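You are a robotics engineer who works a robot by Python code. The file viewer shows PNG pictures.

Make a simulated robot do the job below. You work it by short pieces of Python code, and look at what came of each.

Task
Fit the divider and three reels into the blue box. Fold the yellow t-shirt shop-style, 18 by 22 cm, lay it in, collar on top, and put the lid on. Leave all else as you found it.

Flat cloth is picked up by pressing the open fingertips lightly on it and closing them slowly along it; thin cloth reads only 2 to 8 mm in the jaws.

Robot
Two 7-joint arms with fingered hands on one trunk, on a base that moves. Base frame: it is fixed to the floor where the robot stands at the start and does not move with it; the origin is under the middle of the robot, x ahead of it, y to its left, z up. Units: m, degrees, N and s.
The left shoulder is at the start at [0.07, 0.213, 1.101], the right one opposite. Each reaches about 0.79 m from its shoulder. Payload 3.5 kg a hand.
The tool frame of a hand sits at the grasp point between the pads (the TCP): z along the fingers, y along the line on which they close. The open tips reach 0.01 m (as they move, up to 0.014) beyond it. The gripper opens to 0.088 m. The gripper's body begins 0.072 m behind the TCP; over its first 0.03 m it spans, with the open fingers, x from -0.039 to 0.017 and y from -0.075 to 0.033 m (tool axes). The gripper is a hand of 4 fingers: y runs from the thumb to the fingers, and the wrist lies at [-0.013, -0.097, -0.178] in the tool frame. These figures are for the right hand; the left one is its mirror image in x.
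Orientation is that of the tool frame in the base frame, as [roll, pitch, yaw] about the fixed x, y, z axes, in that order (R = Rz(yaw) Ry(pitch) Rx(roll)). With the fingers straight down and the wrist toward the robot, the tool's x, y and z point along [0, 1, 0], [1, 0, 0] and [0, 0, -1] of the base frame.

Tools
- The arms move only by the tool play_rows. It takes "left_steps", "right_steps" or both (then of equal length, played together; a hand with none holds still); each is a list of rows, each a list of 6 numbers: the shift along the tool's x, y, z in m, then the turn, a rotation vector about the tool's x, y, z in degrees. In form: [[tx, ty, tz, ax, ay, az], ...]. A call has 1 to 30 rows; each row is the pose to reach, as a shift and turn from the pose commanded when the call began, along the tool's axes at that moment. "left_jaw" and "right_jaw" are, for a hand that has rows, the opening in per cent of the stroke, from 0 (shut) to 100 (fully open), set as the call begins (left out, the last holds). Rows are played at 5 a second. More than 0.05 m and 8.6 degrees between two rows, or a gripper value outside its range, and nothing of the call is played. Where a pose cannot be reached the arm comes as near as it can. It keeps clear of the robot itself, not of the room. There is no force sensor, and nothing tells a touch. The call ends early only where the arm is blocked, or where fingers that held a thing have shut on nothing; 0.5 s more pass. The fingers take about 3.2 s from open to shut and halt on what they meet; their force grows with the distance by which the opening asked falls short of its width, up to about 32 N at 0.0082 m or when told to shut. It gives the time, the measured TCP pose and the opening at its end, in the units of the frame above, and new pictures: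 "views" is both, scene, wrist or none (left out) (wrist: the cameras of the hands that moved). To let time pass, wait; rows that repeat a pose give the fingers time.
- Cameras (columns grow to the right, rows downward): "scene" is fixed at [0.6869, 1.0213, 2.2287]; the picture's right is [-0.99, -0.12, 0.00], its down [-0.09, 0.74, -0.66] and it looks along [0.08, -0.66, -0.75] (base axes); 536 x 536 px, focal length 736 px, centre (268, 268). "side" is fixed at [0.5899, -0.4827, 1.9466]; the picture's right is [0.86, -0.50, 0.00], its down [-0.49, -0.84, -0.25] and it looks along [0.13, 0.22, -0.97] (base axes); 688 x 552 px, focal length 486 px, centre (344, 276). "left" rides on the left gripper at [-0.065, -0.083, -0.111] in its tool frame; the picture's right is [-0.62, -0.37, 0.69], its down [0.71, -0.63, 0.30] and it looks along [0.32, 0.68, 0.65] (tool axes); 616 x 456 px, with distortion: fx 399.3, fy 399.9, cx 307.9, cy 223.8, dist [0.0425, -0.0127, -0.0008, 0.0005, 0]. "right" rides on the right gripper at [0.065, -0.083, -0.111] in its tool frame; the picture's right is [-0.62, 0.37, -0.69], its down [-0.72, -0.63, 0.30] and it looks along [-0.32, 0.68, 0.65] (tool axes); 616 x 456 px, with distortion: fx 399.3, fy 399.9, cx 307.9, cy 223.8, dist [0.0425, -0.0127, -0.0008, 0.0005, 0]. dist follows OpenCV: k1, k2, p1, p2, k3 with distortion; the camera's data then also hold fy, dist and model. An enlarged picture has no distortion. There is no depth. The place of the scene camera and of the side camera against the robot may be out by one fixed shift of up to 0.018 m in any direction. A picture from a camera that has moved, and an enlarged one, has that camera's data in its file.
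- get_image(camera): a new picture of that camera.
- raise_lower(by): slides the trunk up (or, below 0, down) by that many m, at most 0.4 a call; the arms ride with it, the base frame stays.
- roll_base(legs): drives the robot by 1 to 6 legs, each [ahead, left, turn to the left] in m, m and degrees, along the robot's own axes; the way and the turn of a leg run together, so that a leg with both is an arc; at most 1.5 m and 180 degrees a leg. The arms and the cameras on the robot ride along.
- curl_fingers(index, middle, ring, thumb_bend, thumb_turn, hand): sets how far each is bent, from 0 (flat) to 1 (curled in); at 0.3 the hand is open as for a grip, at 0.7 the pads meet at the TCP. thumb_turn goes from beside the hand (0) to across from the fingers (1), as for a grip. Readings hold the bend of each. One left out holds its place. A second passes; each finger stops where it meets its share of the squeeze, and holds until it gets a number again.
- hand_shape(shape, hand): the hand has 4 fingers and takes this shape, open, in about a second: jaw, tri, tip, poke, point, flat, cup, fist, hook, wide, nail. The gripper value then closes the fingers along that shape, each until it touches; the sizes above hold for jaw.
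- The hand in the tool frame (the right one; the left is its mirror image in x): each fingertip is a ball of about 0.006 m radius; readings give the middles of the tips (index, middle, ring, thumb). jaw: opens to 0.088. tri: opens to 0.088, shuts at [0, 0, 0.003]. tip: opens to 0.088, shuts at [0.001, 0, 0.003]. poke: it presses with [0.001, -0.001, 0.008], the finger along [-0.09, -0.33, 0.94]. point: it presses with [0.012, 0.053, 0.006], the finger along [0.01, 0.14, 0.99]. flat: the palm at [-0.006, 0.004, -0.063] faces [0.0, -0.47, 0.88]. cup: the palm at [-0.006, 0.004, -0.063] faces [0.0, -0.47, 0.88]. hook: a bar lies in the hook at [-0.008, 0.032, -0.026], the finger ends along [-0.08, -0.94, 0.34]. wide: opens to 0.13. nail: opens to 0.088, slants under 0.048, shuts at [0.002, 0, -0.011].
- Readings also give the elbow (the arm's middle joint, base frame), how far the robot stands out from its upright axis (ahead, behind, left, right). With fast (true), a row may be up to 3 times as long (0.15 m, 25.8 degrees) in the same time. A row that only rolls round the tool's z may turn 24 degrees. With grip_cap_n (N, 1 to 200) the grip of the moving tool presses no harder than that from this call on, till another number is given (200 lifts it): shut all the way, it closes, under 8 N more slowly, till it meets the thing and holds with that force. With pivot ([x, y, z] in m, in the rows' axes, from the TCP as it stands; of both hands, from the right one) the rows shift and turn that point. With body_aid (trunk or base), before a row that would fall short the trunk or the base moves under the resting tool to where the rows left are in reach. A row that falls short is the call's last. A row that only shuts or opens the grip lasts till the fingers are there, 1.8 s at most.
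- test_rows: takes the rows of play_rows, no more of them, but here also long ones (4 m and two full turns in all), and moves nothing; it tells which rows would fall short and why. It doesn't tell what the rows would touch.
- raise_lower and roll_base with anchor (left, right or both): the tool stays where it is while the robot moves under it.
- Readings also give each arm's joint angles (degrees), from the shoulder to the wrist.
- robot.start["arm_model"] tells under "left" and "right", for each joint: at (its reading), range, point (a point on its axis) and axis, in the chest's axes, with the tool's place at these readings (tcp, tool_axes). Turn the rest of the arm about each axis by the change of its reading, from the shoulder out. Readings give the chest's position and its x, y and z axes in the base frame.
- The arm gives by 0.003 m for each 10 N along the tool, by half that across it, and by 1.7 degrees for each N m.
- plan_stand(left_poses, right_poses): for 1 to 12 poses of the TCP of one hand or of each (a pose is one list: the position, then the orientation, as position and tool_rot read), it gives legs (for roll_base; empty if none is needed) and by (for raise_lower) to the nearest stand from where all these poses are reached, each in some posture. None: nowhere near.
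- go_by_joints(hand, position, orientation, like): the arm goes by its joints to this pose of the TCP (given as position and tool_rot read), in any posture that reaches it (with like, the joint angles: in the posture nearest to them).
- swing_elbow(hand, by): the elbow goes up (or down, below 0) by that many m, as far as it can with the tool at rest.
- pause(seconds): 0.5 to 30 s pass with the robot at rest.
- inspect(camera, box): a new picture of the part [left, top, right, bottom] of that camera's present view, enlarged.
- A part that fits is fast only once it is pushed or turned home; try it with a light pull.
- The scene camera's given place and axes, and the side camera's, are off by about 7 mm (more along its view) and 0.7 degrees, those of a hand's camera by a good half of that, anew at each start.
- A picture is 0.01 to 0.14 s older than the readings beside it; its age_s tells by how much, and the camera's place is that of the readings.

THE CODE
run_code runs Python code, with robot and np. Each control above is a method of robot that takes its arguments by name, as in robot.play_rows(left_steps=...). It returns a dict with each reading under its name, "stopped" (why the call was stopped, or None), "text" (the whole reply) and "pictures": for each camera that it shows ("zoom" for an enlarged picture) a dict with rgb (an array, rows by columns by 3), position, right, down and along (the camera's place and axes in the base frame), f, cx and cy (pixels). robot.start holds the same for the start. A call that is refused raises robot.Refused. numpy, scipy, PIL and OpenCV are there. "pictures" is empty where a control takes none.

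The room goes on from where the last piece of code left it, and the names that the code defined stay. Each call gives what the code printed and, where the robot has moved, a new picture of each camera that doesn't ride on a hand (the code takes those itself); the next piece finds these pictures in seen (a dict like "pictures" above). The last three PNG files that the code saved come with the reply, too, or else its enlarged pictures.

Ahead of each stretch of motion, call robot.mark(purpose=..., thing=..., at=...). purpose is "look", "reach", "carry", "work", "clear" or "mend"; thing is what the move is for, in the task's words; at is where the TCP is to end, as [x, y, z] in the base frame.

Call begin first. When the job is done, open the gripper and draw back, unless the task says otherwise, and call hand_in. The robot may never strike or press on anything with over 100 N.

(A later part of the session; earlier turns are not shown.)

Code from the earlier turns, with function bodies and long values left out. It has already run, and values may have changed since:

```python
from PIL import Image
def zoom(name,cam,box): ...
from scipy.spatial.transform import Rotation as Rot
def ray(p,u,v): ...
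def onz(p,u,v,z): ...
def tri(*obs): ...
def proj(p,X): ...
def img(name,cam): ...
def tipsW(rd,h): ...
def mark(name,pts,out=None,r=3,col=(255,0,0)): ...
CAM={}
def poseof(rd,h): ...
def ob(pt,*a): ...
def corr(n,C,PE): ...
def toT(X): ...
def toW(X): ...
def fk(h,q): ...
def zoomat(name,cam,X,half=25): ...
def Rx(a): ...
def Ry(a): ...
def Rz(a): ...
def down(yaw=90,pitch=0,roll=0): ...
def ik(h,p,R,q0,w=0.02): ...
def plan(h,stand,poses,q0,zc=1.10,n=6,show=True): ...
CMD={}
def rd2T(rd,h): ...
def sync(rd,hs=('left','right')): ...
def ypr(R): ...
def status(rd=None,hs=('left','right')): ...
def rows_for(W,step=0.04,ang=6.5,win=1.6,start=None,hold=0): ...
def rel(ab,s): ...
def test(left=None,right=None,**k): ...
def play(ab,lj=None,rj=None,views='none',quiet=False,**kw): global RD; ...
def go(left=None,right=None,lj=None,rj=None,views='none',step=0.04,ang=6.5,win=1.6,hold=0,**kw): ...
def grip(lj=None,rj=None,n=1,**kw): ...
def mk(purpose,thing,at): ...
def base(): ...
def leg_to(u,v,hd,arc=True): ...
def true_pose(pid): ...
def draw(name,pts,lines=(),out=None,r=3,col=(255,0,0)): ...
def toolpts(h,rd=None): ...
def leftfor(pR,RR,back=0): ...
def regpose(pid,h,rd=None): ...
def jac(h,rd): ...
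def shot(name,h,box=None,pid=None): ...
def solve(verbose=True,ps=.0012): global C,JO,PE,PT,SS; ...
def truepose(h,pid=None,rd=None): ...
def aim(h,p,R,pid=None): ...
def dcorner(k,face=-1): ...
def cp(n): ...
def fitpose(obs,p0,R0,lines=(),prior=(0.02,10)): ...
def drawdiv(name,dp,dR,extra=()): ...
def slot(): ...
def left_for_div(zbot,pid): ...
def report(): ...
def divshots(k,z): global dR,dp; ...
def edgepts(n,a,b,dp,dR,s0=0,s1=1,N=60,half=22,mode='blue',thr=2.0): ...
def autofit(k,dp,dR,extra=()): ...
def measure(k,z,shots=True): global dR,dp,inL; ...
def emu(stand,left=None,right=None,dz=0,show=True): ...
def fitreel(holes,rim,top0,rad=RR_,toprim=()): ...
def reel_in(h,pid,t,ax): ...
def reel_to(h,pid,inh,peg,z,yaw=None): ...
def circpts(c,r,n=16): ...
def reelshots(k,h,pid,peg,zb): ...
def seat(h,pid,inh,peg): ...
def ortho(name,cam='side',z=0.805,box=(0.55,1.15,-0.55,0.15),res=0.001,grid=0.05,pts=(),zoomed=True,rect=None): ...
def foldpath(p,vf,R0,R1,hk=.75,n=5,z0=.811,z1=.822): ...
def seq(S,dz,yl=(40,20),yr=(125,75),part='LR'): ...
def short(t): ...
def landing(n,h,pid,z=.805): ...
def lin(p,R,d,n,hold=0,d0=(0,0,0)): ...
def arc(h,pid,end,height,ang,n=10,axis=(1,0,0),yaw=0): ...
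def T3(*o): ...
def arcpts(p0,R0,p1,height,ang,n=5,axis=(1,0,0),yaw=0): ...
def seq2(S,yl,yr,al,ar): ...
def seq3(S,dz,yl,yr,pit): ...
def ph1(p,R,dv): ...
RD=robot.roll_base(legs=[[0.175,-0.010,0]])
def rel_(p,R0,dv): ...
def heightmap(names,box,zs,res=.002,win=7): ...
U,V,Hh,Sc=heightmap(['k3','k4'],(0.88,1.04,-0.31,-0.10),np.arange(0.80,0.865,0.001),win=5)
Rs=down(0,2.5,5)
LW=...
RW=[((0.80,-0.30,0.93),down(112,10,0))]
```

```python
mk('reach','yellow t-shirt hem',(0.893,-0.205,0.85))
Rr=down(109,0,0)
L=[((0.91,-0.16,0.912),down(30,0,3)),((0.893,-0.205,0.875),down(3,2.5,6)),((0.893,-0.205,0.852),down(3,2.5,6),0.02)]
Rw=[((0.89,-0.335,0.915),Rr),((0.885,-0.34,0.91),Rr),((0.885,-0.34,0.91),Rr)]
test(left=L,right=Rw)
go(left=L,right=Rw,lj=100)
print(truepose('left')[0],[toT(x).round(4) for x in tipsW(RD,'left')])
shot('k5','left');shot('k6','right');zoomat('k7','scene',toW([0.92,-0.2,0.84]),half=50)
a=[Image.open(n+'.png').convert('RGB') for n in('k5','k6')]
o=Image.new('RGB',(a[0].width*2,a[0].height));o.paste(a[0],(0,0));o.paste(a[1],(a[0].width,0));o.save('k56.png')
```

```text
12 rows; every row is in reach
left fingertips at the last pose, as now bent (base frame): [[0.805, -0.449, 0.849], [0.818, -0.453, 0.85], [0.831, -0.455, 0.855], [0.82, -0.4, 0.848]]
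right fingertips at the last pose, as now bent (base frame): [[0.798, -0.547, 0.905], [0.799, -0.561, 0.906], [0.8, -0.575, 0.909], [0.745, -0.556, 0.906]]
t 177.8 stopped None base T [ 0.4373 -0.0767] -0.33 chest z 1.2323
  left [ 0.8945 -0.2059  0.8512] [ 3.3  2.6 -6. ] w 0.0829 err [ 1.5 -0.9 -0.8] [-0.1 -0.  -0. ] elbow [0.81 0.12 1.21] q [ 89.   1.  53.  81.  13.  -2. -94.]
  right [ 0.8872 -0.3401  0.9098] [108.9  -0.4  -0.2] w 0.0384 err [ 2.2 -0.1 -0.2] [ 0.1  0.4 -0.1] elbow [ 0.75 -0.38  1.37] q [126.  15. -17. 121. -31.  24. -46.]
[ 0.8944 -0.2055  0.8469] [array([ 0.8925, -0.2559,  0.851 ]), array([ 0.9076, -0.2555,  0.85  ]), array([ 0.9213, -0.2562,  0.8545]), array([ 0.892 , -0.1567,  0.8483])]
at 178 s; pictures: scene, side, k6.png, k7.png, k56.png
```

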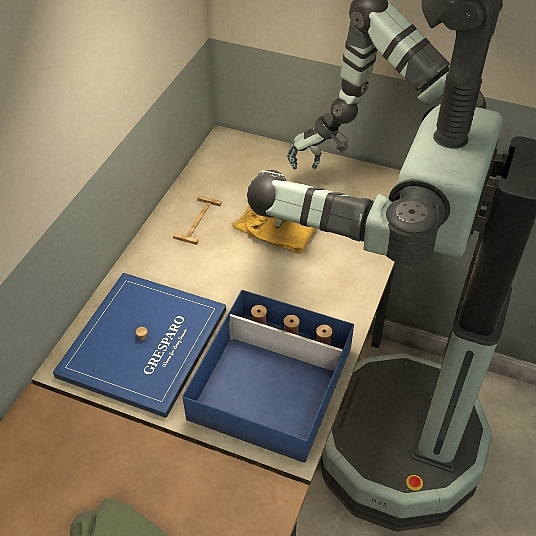

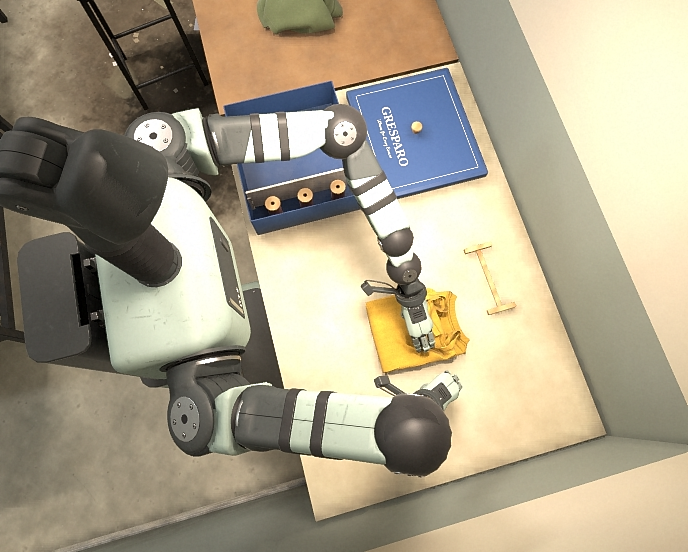

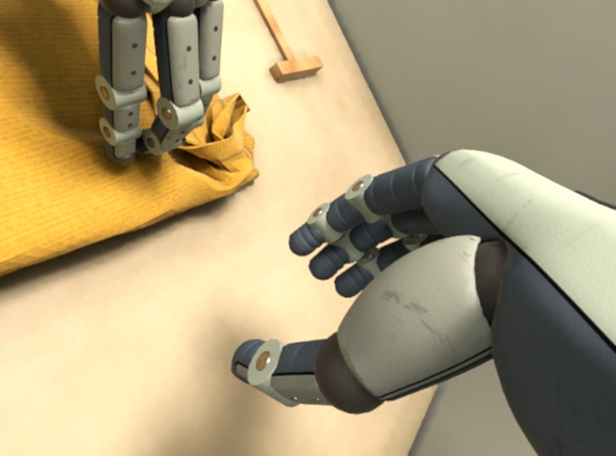

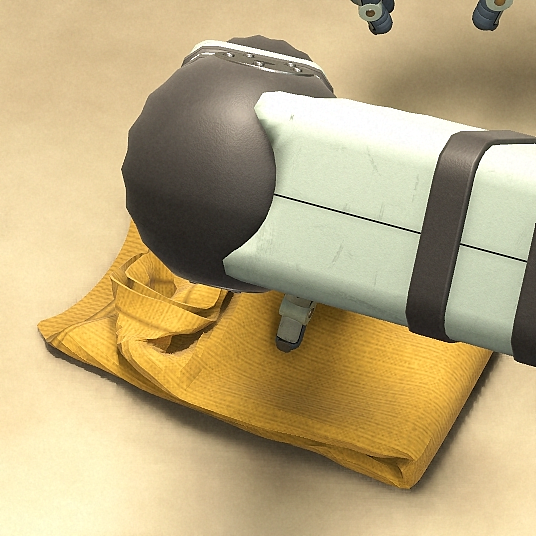

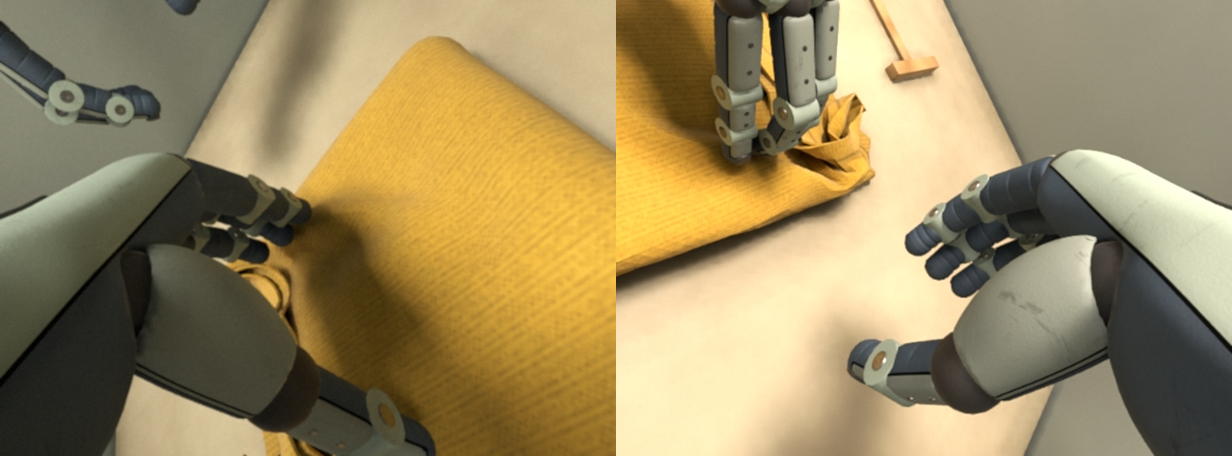

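```python
mk('work','yellow t-shirt hem',(0.965,-0.205,0.843))
L=[((0.902,-0.205,0.8425),down(3,2.5,6),0.012),((0.925,-0.205,0.8425),down(3,2.5,8),0.02),((0.965,-0.205,0.844),down(3,2.5,14),0.02)]
go(left=L,win=1.0)
shot('k8','left');shot('k9','right');zoomat('k10','scene',toW([0.92,-0.2,0.84]),half=50);zoomat('k11','side',toW([0.92,-0.2,0.83]),half=65)
def pair(a,b,out):
    A=[Image.open(n+'.png').convert('RGB') for n in(a,b)];h=max(x.height for x in A)
    o=Image.new('RGB',(A[0].width+A[1].width,h));o.paste(A[0],(0,0));o.paste(A[1],(A[0].width,0));o.save(out+'.png')
pair('k8','k9','k89');pair('k10','k11','k1011')
```

```text
t 179.5 stopped None base T [ 0.4373 -0.0767] -0.33 chest z 1.2323
  left [ 0.9671 -0.2057  0.8431] [  3.6   2.6 -14.1] w 0.0829 err [ 2.1 -0.7 -0.9] [-0.  -0.1 -0.1] elbow [0.8  0.09 1.2 ] q [ 87.  -4.  49.  65.   9.  -6. -99.]
at 180 s; pictures: scene, side, k11.png, k89.png, k1011.png
```

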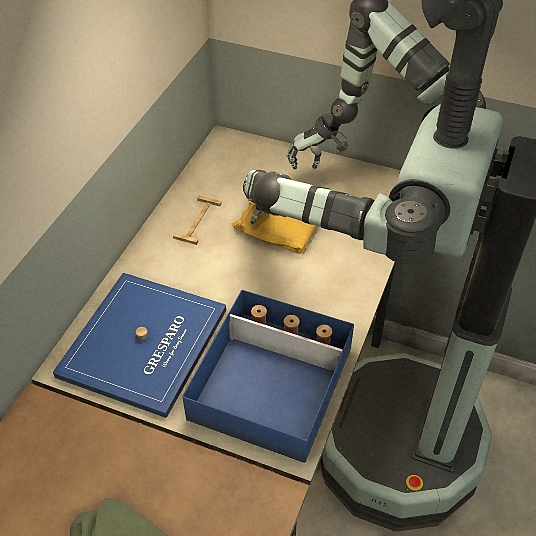

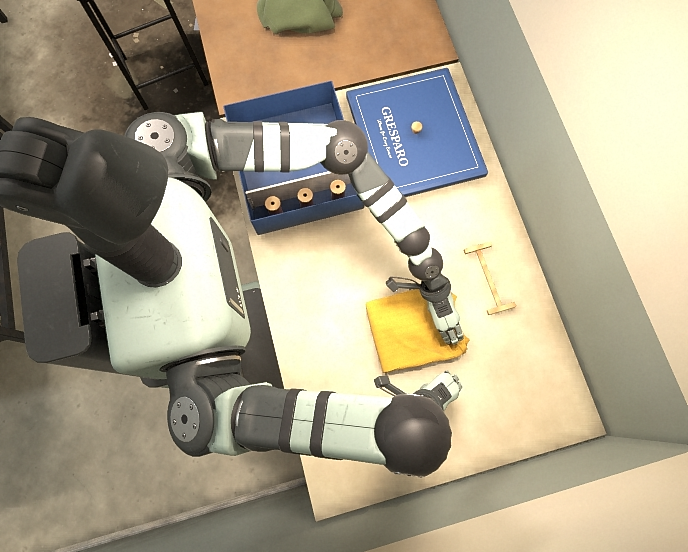

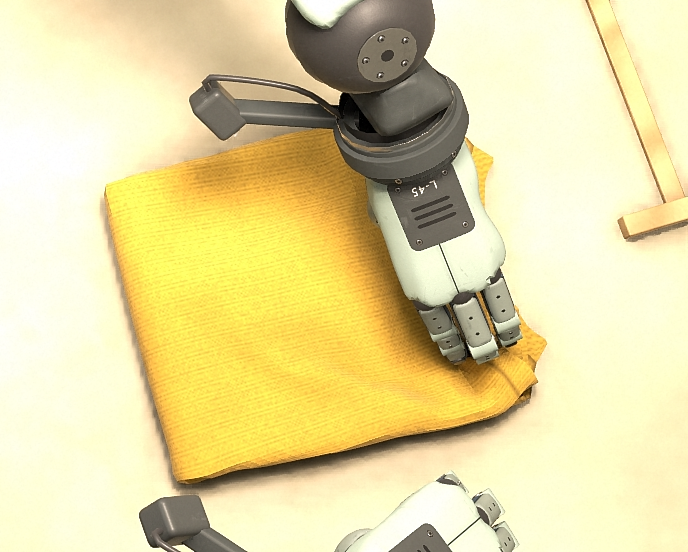

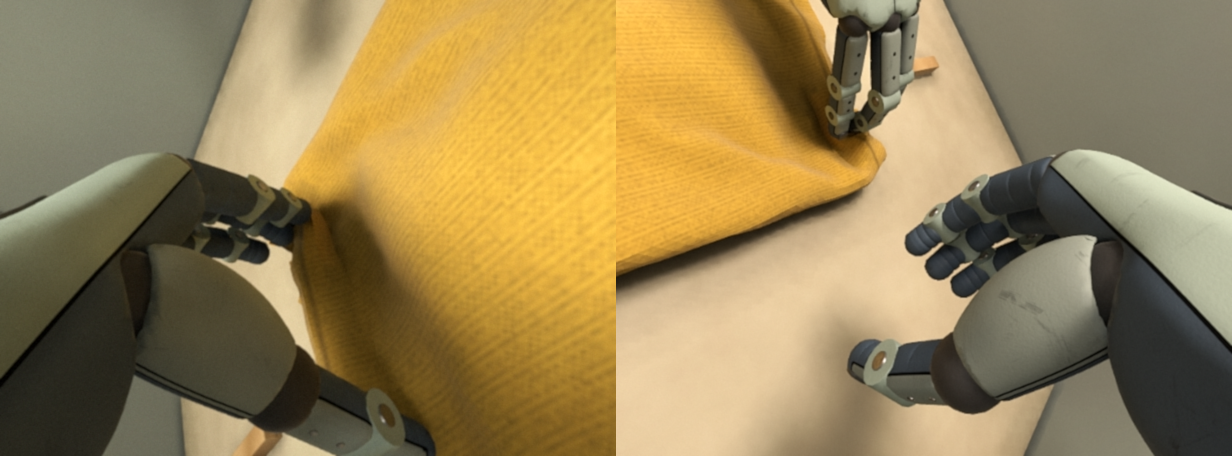

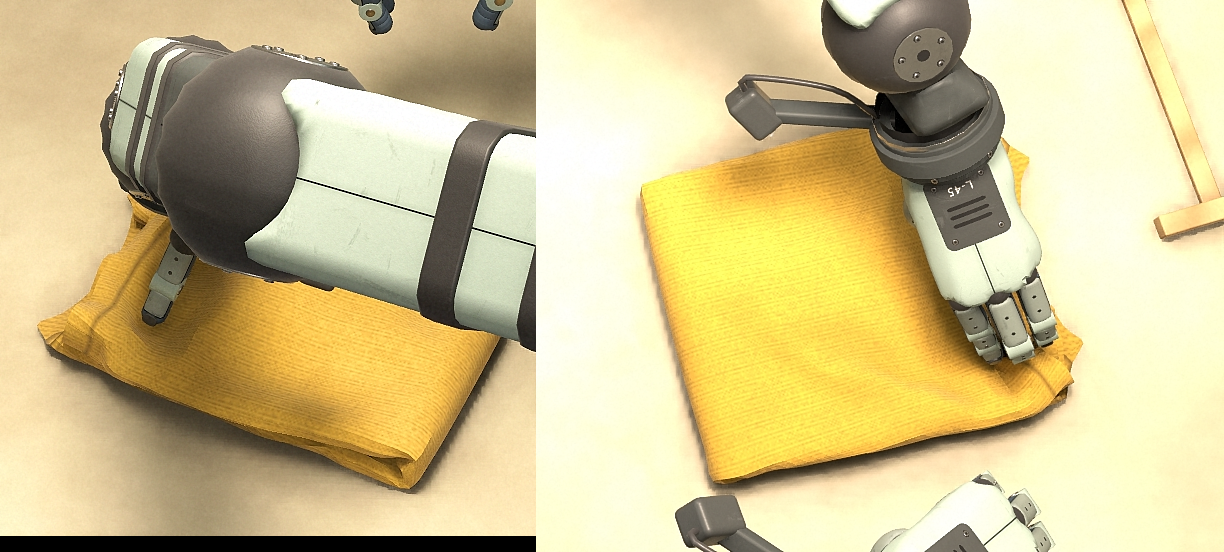

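```python
def two(u,v,z,pit,dl=20,s=0.12): return ((u,v+s/2,z),down(90-dl,pit,0)),((u,v-s/2,z),down(90+dl,pit,0))
for u0 in (0.24,0.29):
    print('=== u0',u0)
    st=(u0,-0.07,0)
    A=[two(0.82,-0.2,0.88,10),two(0.82,-0.2,0.815,10),two(0.82,-0.19,1.0,10),two(0.76,-0.1,1.13,10),two(0.68,0.03,1.14,5)]
    ql=plan('left',st,[a[0] for a in A],RD['left_joint angles'],zc=1.23)
    qr=plan('right',st,[a[1] for a in A],RD['right_joint angles'],zc=1.23)
    st=(u0,0.225,0)
    B=[two(0.64,0.325,1.08,5),two(0.63,0.325,1.0,0),two(0.72,0.325,0.91,0),two(0.81,0.325,0.83,0)]
    plan('left',st,[a[0] for a in B],ql,zc=1.23);plan('right',st,[a[1] for a in B],qr,zc=1.23)
```

```text
=== u0 0.24
left [ 0.82 -0.14  0.88] q [ 82.   5.  70.  74.  33.  36. -52.] err 0.000 elbow [0.6  0.14 1.18] wrist [ 0.69 -0.04  1.1 ]
left [ 0.82  -0.14   0.815] q [ 75.   1.  64.  64.  23.  34. -57.] err 0.000 elbow [0.59 0.12 1.14] wrist [ 0.69 -0.04  1.03]
left [ 0.82 -0.13  1.  ] q [ 94.   9.  81.  84.  52.  32. -43.] err 0.000 elbow [0.6  0.16 1.25] wrist [ 0.69 -0.04  1.22]
left [ 0.76 -0.04  1.13] q [110.  27.  91. 110.  72.  21. -28.] err 0.000 elbow [0.57 0.25 1.33] wrist [0.62 0.04 1.35]
left [0.68 0.09 1.14] q [115.  55.  96. 132.  78.   7. -30.] err 0.000 elbow [0.48 0.37 1.32] wrist [0.54 0.16 1.37]
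right [ 0.82 -0.26  0.88] q [110.   9.  -3.  93. -23.  24. -31.] err 0.000 elbow [ 0.59 -0.33  1.31] wrist [ 0.68 -0.34  1.1 ]
right [ 0.82  -0.26   0.815] q [ 98.   9.  -2.  83. -23.  26. -31.] err 0.000 elbow [ 0.6  -0.33  1.24] wrist [ 0.68 -0.34  1.04]
right [ 0.82 -0.25  1.  ] q [131.   6.  -3. 104. -19.  16. -26.] err 0.000 elbow [ 0.55 -0.32  1.4 ] wrist [ 0.67 -0.33  1.22]
right [ 0.76 -0.16  1.13] q [159.  -5.   8. 119.  -9.   7.  -8.] err 0.000 elbow [ 0.44 -0.25  1.49] wrist [ 0.6  -0.23  1.34]
right [ 0.68 -0.03  1.14] q [167. -12.  37. 119.  11.  -3.  15.] err 0.000 elbow [ 0.39 -0.2   1.5 ] wrist [ 0.53 -0.1   1.36]
left [0.64  0.385 1.08 ] q [102.  57. 102. 141.  81.  14. -26.] err 0.020 elbow [0.49 0.67 1.27] wrist [0.53 0.46 1.32]
left [0.63  0.385 1.   ] q [ 83.  56. 104. 141.  81.  28. -29.] err 0.020 elbow [0.5  0.67 1.21] wrist [0.54 0.45 1.25]
left [0.72  0.385 0.91 ] q [ 68.  52.  99. 115.  54.  36. -64.] err 0.000 elbow [0.5  0.66 1.16] wrist [0.63 0.47 1.15]
left [0.81  0.385 0.83 ] q [ 64.  39.  95.  83.  36.  27. -85.] err 0.000 elbow [0.53 0.6  1.12] wrist [0.7  0.47 1.06]
right [0.64  0.265 1.08 ] q [165. -18.  41. 129.  13.  10.  23.] err 0.000 elbow [0.4  0.12 1.49] wrist [0.5  0.21 1.31]
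right [0.63  0.265 1.   ] q [147. -20.  42. 126.  23.  18.  23.] err 0.000 elbow [0.47 0.13 1.45] wrist [0.52 0.22 1.25]
right [0.72  0.265 0.91 ] q [122. -20.  27. 103.  18.  19.   7.] err 0.000 elbow [0.55 0.13 1.35] wrist [0.61 0.22 1.16]
right [0.81  0.265 0.83 ] q [ 99. -20.  16.  70.  11.   9.  -4.] err 0.000 elbow [0.58 0.12 1.25] wrist [0.69 0.21 1.07]
=== u0 0.29
left [ 0.82 -0.14  0.88] q [ 81.   8.  72.  87.  38.  45. -46.] err 0.000 elbow [0.65 0.16 1.18] wrist [ 0.71 -0.05  1.1 ]
left [ 0.82  -0.14   0.815] q [ 76.   4.  63.  78.  25.  44. -52.] err 0.000 elbow [0.64 0.14 1.15] wrist [ 0.7  -0.04  1.03]
left [ 0.82 -0.13  1.  ] q [ 93.  11.  84.  96.  61.  39. -32.] err 0.000 elbow [0.65 0.17 1.25] wrist [ 0.7  -0.05  1.22]
left [ 0.76 -0.04  1.13] q [111.  27.  96. 122.  81.  22. -15.] err 0.000 elbow [0.61 0.25 1.33] wrist [0.62 0.03 1.35]
left [0.68 0.09 1.14] q [120.  56.  98. 141.  81.   1. -22.] err 0.016 elbow [0.52 0.37 1.33] wrist [0.55 0.16 1.37]
right [ 0.82 -0.26  0.88] q [113.  10.  -4. 106. -26.  32. -37.] err 0.000 elbow [ 0.64 -0.33  1.32] wrist [ 0.69 -0.35  1.1 ]
right [ 0.82  -0.26   0.815] q [101.  10.  -3.  96. -28.  35. -38.] err 0.000 elbow [ 0.65 -0.33  1.26] wrist [ 0.69 -0.35  1.04]
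right [ 0.82 -0.25  1.  ] q [136.   7.  -5. 117. -21.  23. -30.] err 0.000 elbow [ 0.58 -0.32  1.42] wrist [ 0.68 -0.33  1.22]
right [ 0.76 -0.16  1.13] q [167.  -6.   8. 130. -11.  11.  -6.] err 0.000 elbow [ 0.45 -0.24  1.51] wrist [ 0.61 -0.23  1.35]
right [ 0.68 -0.03  1.14] q [167.  -5.  50. 128.  25.  -1.  18.] err 0.000 elbow [ 0.44 -0.24  1.51] wrist [ 0.53 -0.1   1.36]
left [0.64  0.385 1.08 ] q [107.  57. 101. 141.  81.   4. -25.] err 0.082 elbow [0.53 0.67 1.29] wrist [0.57 0.46 1.33]
left [0.63  0.385 1.   ] q [ 84.  56. 103. 141.  81.  20. -29.] err 0.083 elbow [0.55 0.67 1.22] wrist [0.59 0.45 1.25]
left [0.72  0.385 0.91 ] q [ 60.  56. 107. 126.  60.  42. -59.] err 0.049 elbow [0.53 0.67 1.14] wrist [0.64 0.47 1.15]
left [0.81  0.385 0.83 ] q [ 55.  46. 103.  96.  38.  35. -86.] err 0.000 elbow [0.55 0.63 1.11] wrist [0.71 0.48 1.06]
right [0.64  0.265 1.08 ] q [165. -13.  54. 136.  27.  12.  31.] err 0.000 elbow [0.45 0.1  1.5 ] wrist [0.5  0.21 1.31]
right [0.63  0.265 1.   ] q [148. -20.  53. 134.  34.  21.  33.] err 0.000 elbow [0.51 0.14 1.45] wrist [0.52 0.22 1.24]
right [0.72  0.265 0.91 ] q [124. -20.  34. 112.  26.  26.  13.] err 0.000 elbow [0.6  0.13 1.36] wrist [0.62 0.22 1.16]
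right [0.81  0.265 0.83 ] q [103. -20.  20.  84.  15.  18.  -1.] err 0.000 elbow [0.63 0.12 1.27] wrist [0.7  0.21 1.08]
at 180 s; pictures: none, as the robot has not moved
```

```python
zoom('k12','side',[0,0,300,240]);CAM['k12']=('side',None)
zoom('k13','scene',[280,280,536,536]);CAM['k13']=('scene',None)
p=cp('side0')
for px in [(163,107),(202,92),(110,72),(20,245),(5,180)]: print(px,toT(onz(p,px[0],px[1],0)).round(3))
circ=[toW([0.2+0.28*np.cos(a),0.30+0.28*np.sin(a),0.0]) for a in np.linspace(0,2*np.pi,36)]
draw('k12',circ);draw('k13',circ)
```

```text
(163, 107) [0.248 1.168 0.   ]
(202, 92) [0.435 1.199 0.   ]
(110, 72) [0.041 1.418 0.   ]
(20, 245) [-0.448  0.666 -0.   ]
(5, 180) [-0.482  0.986 -0.   ]
at 180 s; pictures: k12.png, k13.png
```

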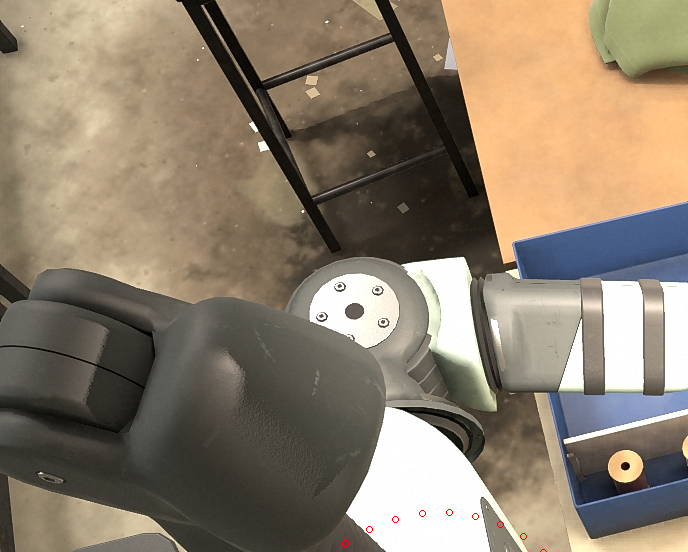

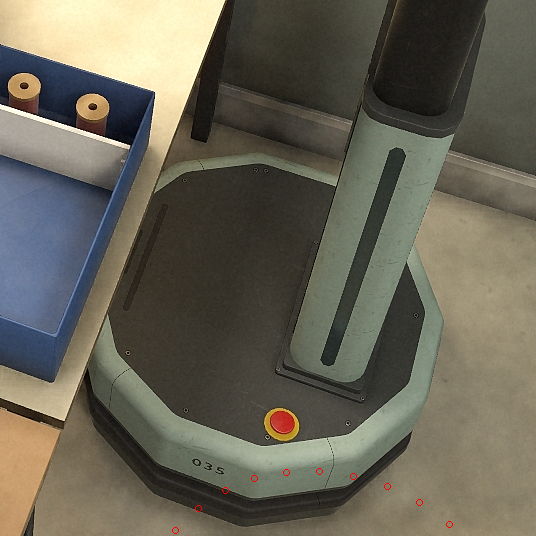

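```python
mk('clear','yellow t-shirt hem',(0.96,-0.125,0.90))
L=[((0.98,-0.205,0.85),down(3,2.5,17),0.02),((0.985,-0.195,0.885),down(12,3,16)),((0.96,-0.125,0.90),down(68,10,0))]
test(left=L)
go(left=L,lj=42)
mk('reach','yellow t-shirt',(0.79,-0.118,0.90))
RD=robot.roll_base(legs=[leg_to(0.27,-0.07,0)]);sync(RD);status()
ortho('k14','side',z=0.822,box=(0.74,1.08,-0.36,-0.04),res=0.0005)
ortho('k15','scene',z=0.822,box=(0.74,1.08,-0.36,-0.04),res=0.0005)
pair('k14','k15','k1415')
shot('k16','left');shot('k17','right');pair('k16','k17','k1617')
```

```text
13 rows; every row is in reach
left fingertips at the last pose, as now bent (base frame): [[0.935, -0.398, 0.906], [0.945, -0.387, 0.904], [0.954, -0.376, 0.907], [0.86, -0.335, 0.889]]
t 182.7 stopped None base T [ 0.4373 -0.0767] -0.33 chest z 1.2321
  left [ 0.9615 -0.1252  0.8989] [68.1  9.9 -0.1] w 0.0374 err [ 1.5 -0.2 -1.1] [0.1 0.1 0.1] elbow [0.8  0.17 1.2 ] q [ 86.  12.  69.  96.  39.  45. -42.]
t 184.7 stopped None base T [ 0.2715 -0.068 ] -0.03 chest z 1.2318
  left [ 0.7928 -0.1161  0.8992] [68.3 10.  -0.2] w 0.0374 err [0. 0. 0.] [0. 0. 0.] elbow [0.63 0.18 1.2 ] q [ 86.  12.  69.  96.  39.  45. -42.]
  right [ 0.7189 -0.3312  0.9102] [109.2  -0.3  -0.2] w 0.0384 err [0. 0. 0.] [0. 0. 0.] elbow [ 0.59 -0.37  1.37] q [126.  15. -17. 121. -31.  24. -46.]
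at 185 s; pictures: scene, side, k16.png, k17.png, k1617.png
```

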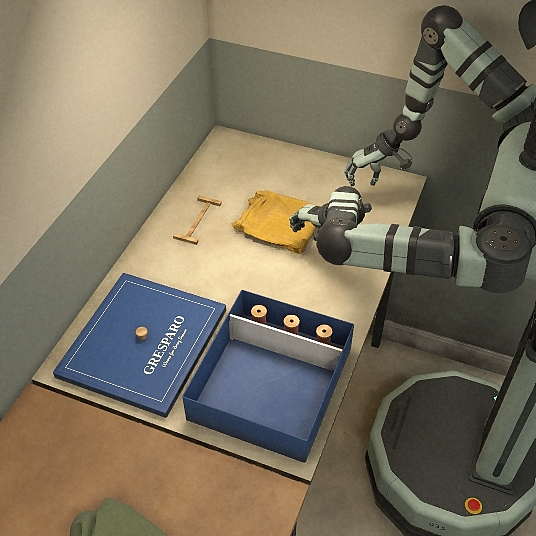

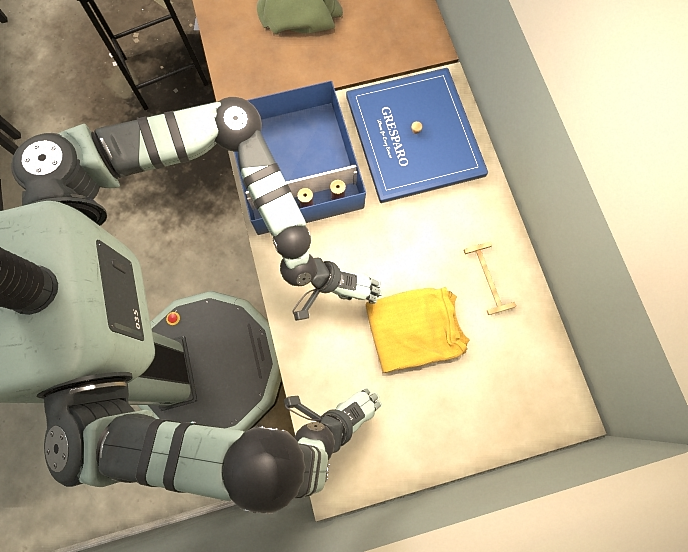

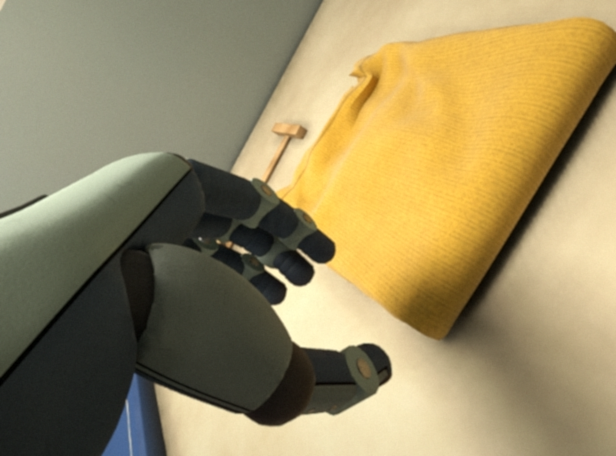

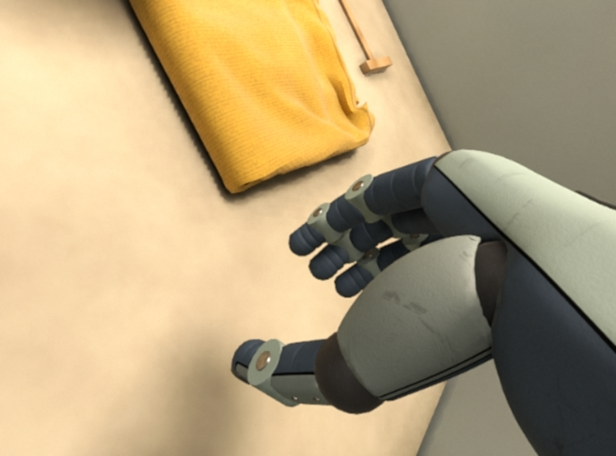

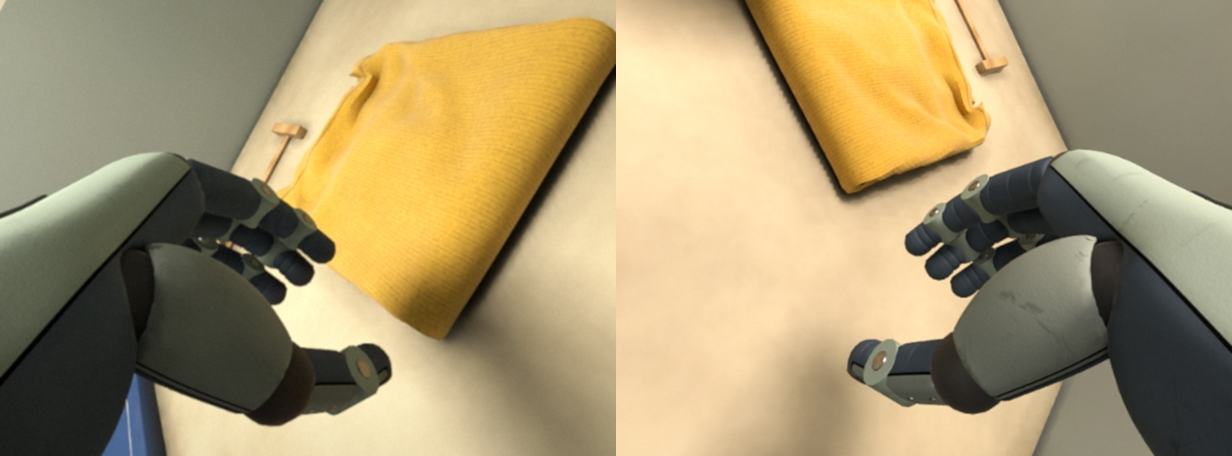

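View /workdir/runs/start0/k1415.png

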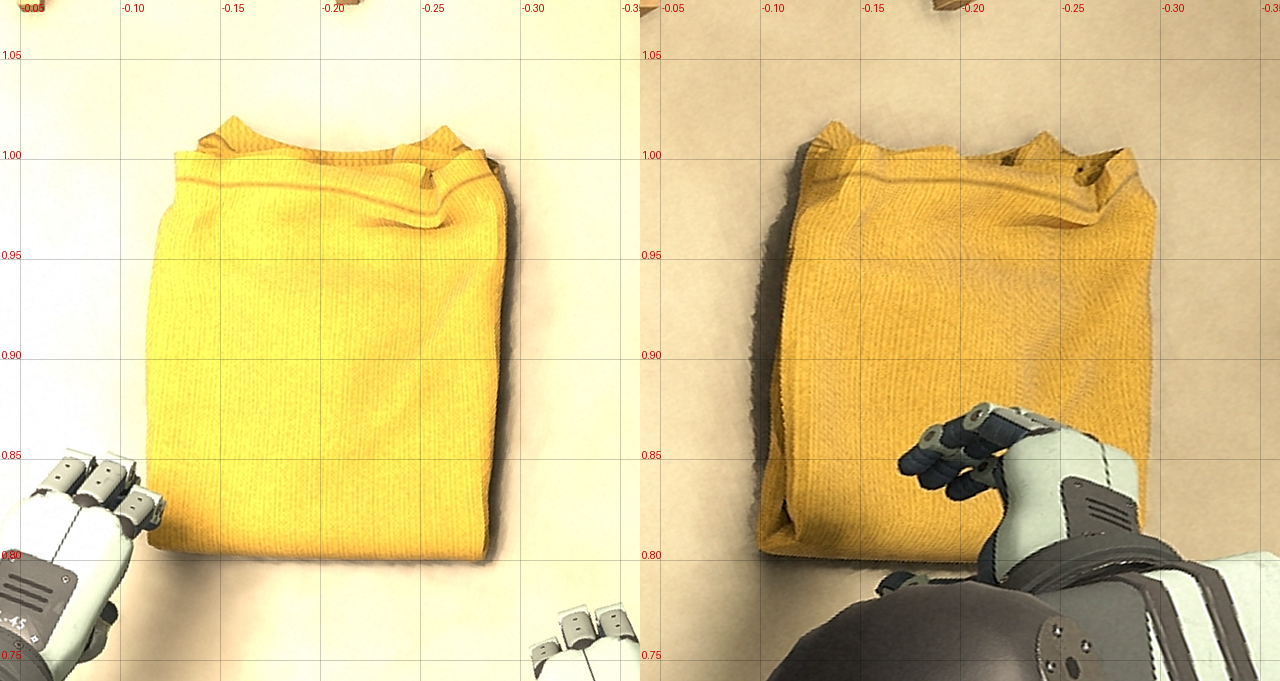

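```python
for n,px in (('k16',(442,338)),('k17',(232,193))):
    print(n,[toT(onz(cp(n),*px,z)).round(4) for z in (0.804,0.808)])
for h in ('left','right'): print(h,truepose(h)[0]-CMD[h][0],np.degrees(Rot.from_matrix(truepose(h)[1]@CMD[h][1].T).as_rotvec()).round(2))
RL,RR=down(69,7,0),down(109,7,0)
L=[((0.803,-0.128,0.885),RL),((0.811,-0.139,0.848),RL,0.025)]
Rw=[((0.785,-0.275,0.88),RR),((0.807,-0.259,0.848),RR,0.025)]
test(left=L,right=Rw)
plan('right',base(),[w[:2] for w in Rw],RD['right_joint angles'],zc=1.23)
```

```text
k16 [array([ 0.8115, -0.1161,  0.804 ]), array([ 0.8087, -0.1166,  0.808 ])]
k17 [array([ 0.8081, -0.2811,  0.804 ]), array([ 0.8046, -0.2814,  0.808 ])]
left [-0.0004  0.0009 -0.0035] [ 0.48 -0.27  0.33]
right [-0.0016 -0.0022 -0.0021] [-0.03 -0.09 -0.5 ]
6 rows; every row is in reach
left fingertips at the last pose, as now bent (base frame): [[0.768, -0.358, 0.848], [0.776, -0.347, 0.848], [0.784, -0.335, 0.851], [0.731, -0.325, 0.842]]
right fingertips at the last pose, as now bent (base frame): [[0.741, -0.448, 0.847], [0.742, -0.462, 0.848], [0.743, -0.476, 0.851], [0.689, -0.457, 0.841]]
right [ 0.785 -0.275  0.88 ] q [115.  11.  -6. 108. -26.  31. -37.] err 0.000 elbow [ 0.61 -0.34  1.33] wrist [ 0.66 -0.35  1.11]
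right [ 0.807 -0.259  0.848] q [108.   9.  -3.  99. -22.  30. -32.] err 0.000 elbow [ 0.62 -0.33  1.29] wrist [ 0.69 -0.33  1.08]
at 185 s; pictures: scene, side
```

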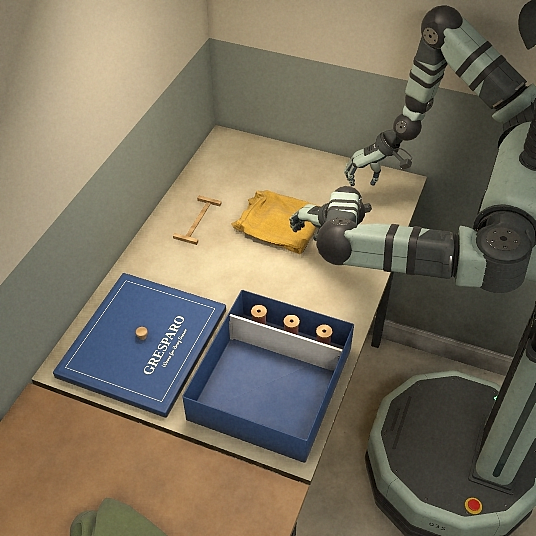

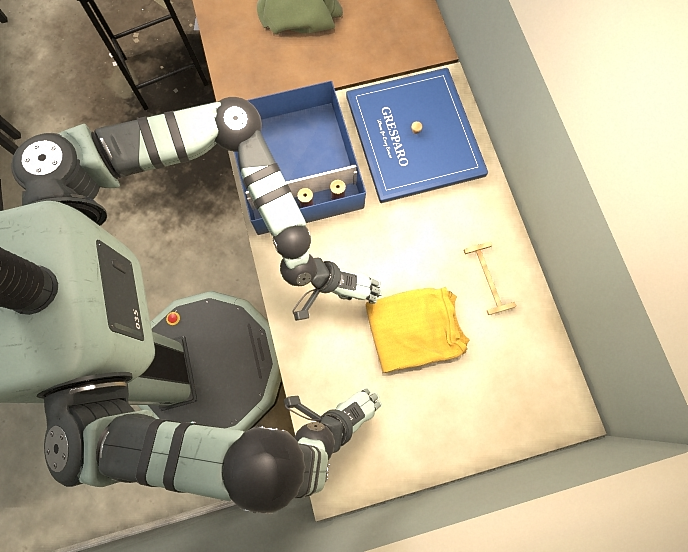

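```python
mk('reach','yellow t-shirt',(0.811,-0.2,0.815))
go(left=L,right=Rw,lj=33,rj=33)
for h in ('left','right'):
    tp,tR=truepose(h);print(h,tp.round(4),[(tp+tR@np.array(x)).round(4) for x in RD[h+'_fingertips']])
shot('k18','left');shot('k19','right');pair('k18','k19','k1819')
ortho('k20','side',z=0.825,box=(0.70,1.04,-0.36,-0.04),res=0.0005)
pair('k18','k19','k1819')
```

```text
t 186.4 stopped None base T [ 0.2716 -0.0679] -0.03 chest z 1.2318
  left [ 0.8115 -0.1386  0.8475] [69.   6.9 -0.1] w 0.0301 err [ 0.5  0.4 -0.5] [ 0.1  0.1 -0. ] elbow [0.63 0.14 1.18] q [ 81.   4.  66.  80.  34.  39. -46.]
  right [ 0.8068 -0.2585  0.8481] [109.2   6.9  -0.1] w 0.0274 err [-0.2  0.5  0.1] [0.1 0.1 0.2] elbow [ 0.62 -0.33  1.3 ] q [108.   8.  -3. 100. -22.  31. -33.]
left [ 0.8105 -0.1377  0.844 ] [array([ 0.8281, -0.1494,  0.8442]), array([ 0.8329, -0.1365,  0.8431]), array([ 0.8383, -0.1232,  0.8476]), array([ 0.7911, -0.1298,  0.8387])]
right [ 0.8053 -0.2622  0.846 ] [array([ 0.8223, -0.2502,  0.8452]), array([ 0.827 , -0.2639,  0.846 ]), array([ 0.8322, -0.2766,  0.8488]), array([ 0.7859, -0.2685,  0.84  ])]
at 187 s; pictures: scene, side, k19.png, k20.png, k1819.png
```

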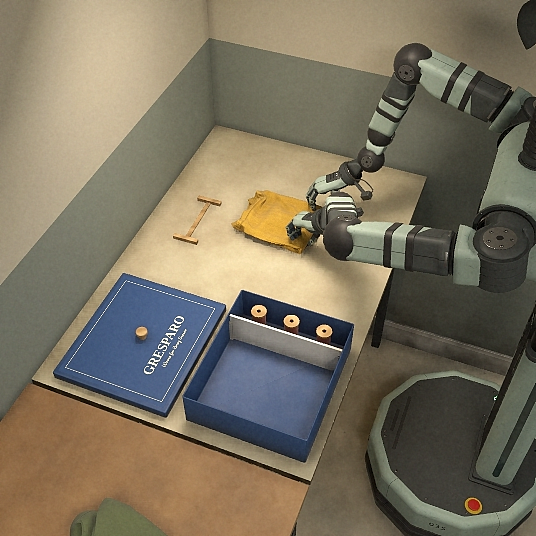

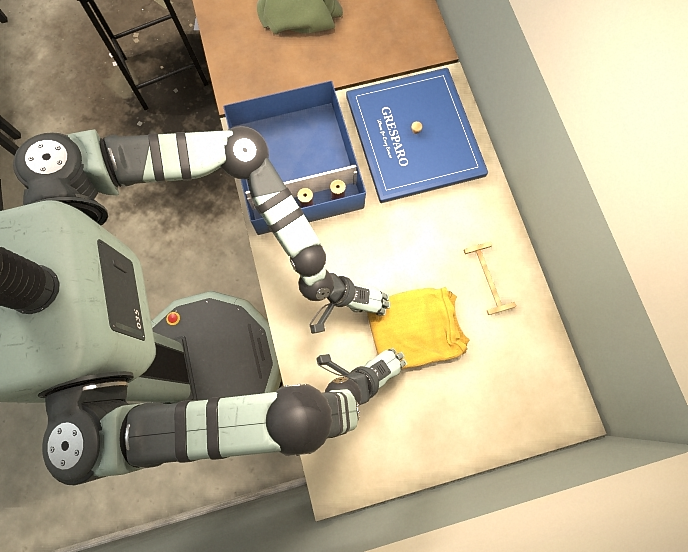

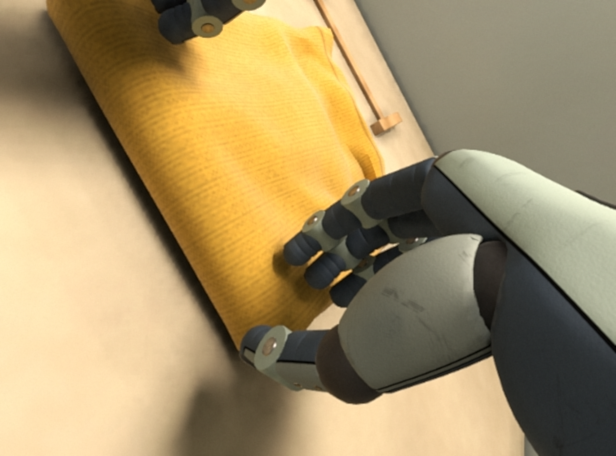

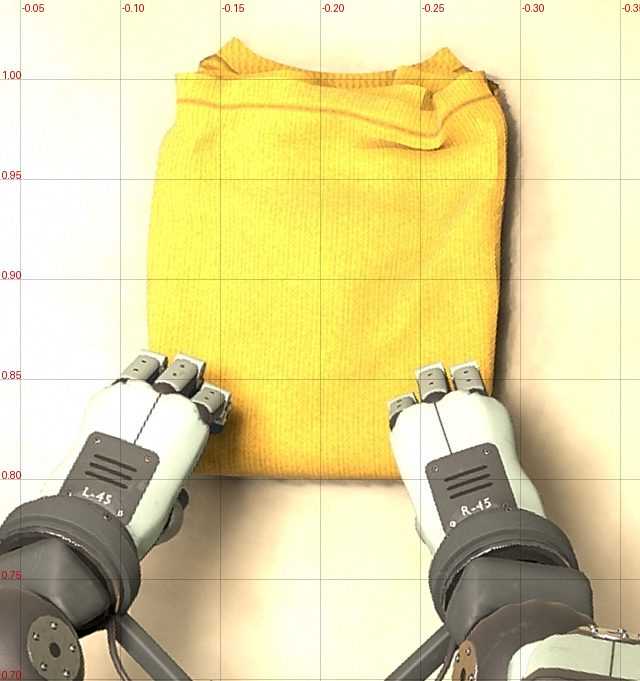

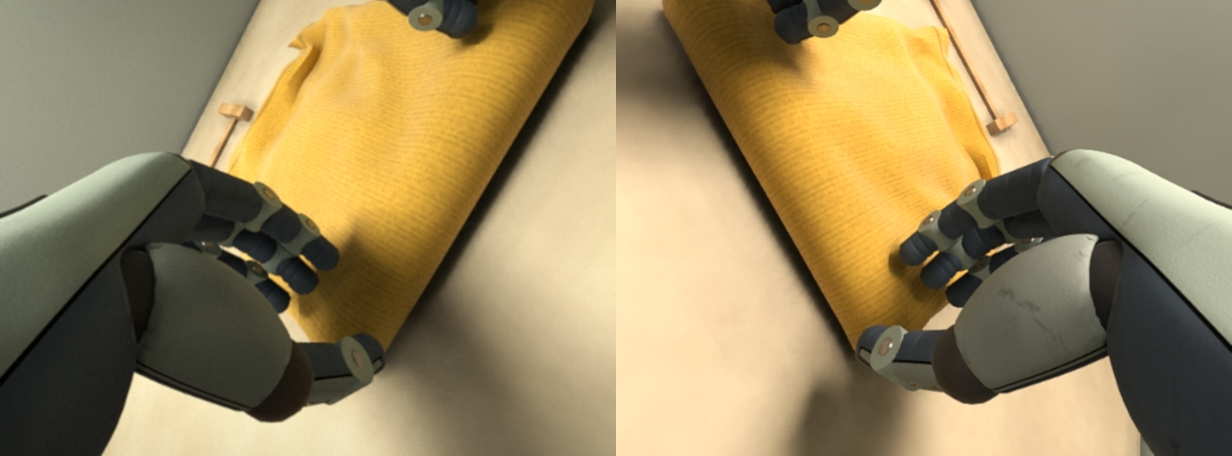

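```python
L=[((0.8155,-0.1405,0.828),RL,0.02),((0.8155,-0.1405,0.818),RL,0.008)]
Rw=[((0.812,-0.2555,0.826),RR,0.02),((0.812,-0.2555,0.816),RR,0.008)]
go(left=L,right=Rw,win=1.0)
for h in ('left','right'):
    tp,tR=truepose(h);print(h,tp.round(4),[(tp+tR@np.array(x)).round(4) for x in RD[h+'_fingertips']])
shot('k21','left');shot('k22','right');pair('k21','k22','k2122')
```

```text
t 187.9 stopped None base T [ 0.2716 -0.0679] -0.03 chest z 1.2321
  left [ 0.8156 -0.1403  0.8196] [68.9  7.2 -0.1] w 0.0304 err [0.1 0.2 1.6] [ 0.  -0.2 -0.1] elbow [0.63 0.13 1.16] q [ 78.   2.  62.  74.  28.  37. -49.]
  right [ 0.8127 -0.2549  0.818 ] [109.2   7.3  -0.1] w 0.0283 err [0.7 0.6 2. ] [ 0.2 -0.3  0.2] elbow [ 0.63 -0.32  1.26] q [102.   8.  -2.  94. -22.  31. -32.]
left [ 0.8145 -0.1394  0.8162] [array([ 0.832 , -0.1511,  0.8165]), array([ 0.8368, -0.1383,  0.8154]), array([ 0.8422, -0.125 ,  0.8199]), array([ 0.795 , -0.1314,  0.8108])]
right [ 0.8111 -0.259   0.8158] [array([ 0.8281, -0.247 ,  0.8152]), array([ 0.8328, -0.2607,  0.816 ]), array([ 0.838 , -0.2734,  0.8188]), array([ 0.7917, -0.2653,  0.8097])]
at 188 s; pictures: scene, side, k21.png, k22.png, k2122.png
```

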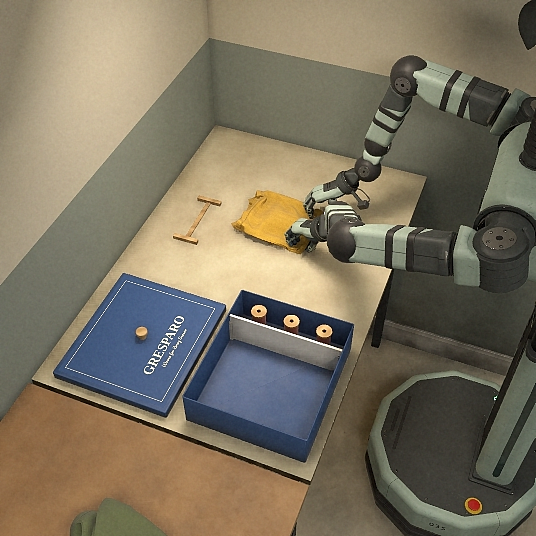

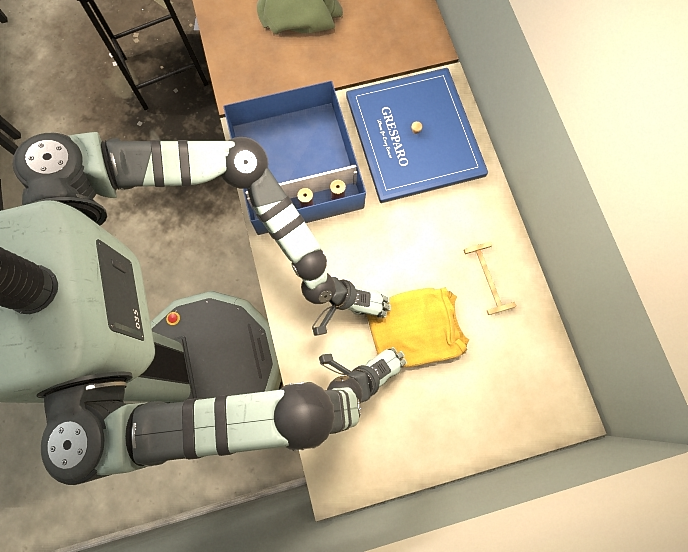

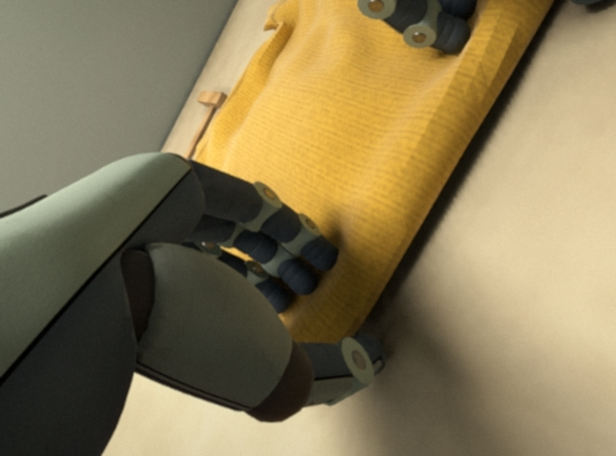

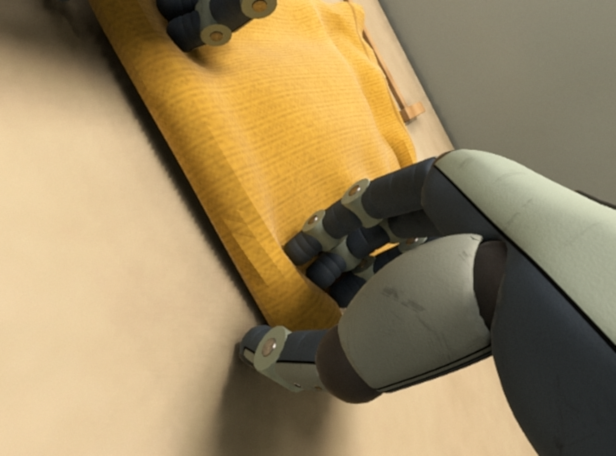

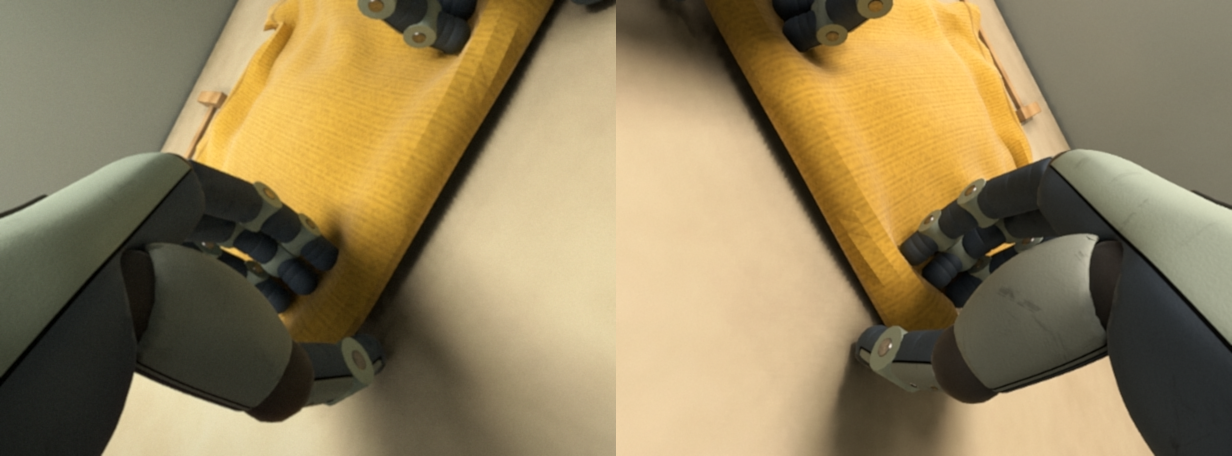

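```python
mk('work','yellow t-shirt',(0.814,-0.2,0.818))
ab={h:[(CMD[h][0]+np.array([0,0,0.0012*min(1,(k+1)/4)]),CMD[h][1]) for k in range(8)] for h in('left','right')}
play(ab,0,0)
for h in ('left','right'):
    tp,tR=truepose(h);print(h,tp.round(4),[(tp+tR@np.array(x)).round(4) for x in RD[h+'_fingertips']])
shot('k23','left');shot('k24','right');zoomat('k25','scene',toW([0.88,-0.2,0.82]),half=55);pair('k23','k24','k2324')
```

```text
t 191.4 stopped None base T [ 0.2716 -0.0679] -0.03 chest z 1.2323
  left [ 0.8166 -0.1417  0.8217] [69.   7.3  0.1] w 0.0 err [ 1.1 -1.2  2.5] [-0.2 -0.2 -0. ] elbow [0.63 0.13 1.16] q [ 78.   3.  63.  74.  28.  38. -50.]
  right [ 0.8141 -0.254   0.8203] [109.2   7.5  -0.1] w 0.0 err [2.1 1.5 3.1] [ 0.3 -0.4  0.2] elbow [ 0.63 -0.32  1.27] q [102.   8.  -2.  94. -22.  31. -32.]
left [ 0.8154 -0.1408  0.8182] [array([ 0.8206, -0.1471,  0.8151]), array([ 0.8224, -0.1347,  0.8156]), array([ 0.8234, -0.1198,  0.8178]), array([ 0.807 , -0.1378,  0.8139])]
right [ 0.8124 -0.2581  0.8181] [array([ 0.8183, -0.2481,  0.8152]), array([ 0.8231, -0.2625,  0.8151]), array([ 0.8221, -0.2808,  0.8179]), array([ 0.8068, -0.2584,  0.8145])]
at 191 s; pictures: scene, side, k24.png, k25.png, k2324.png
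```

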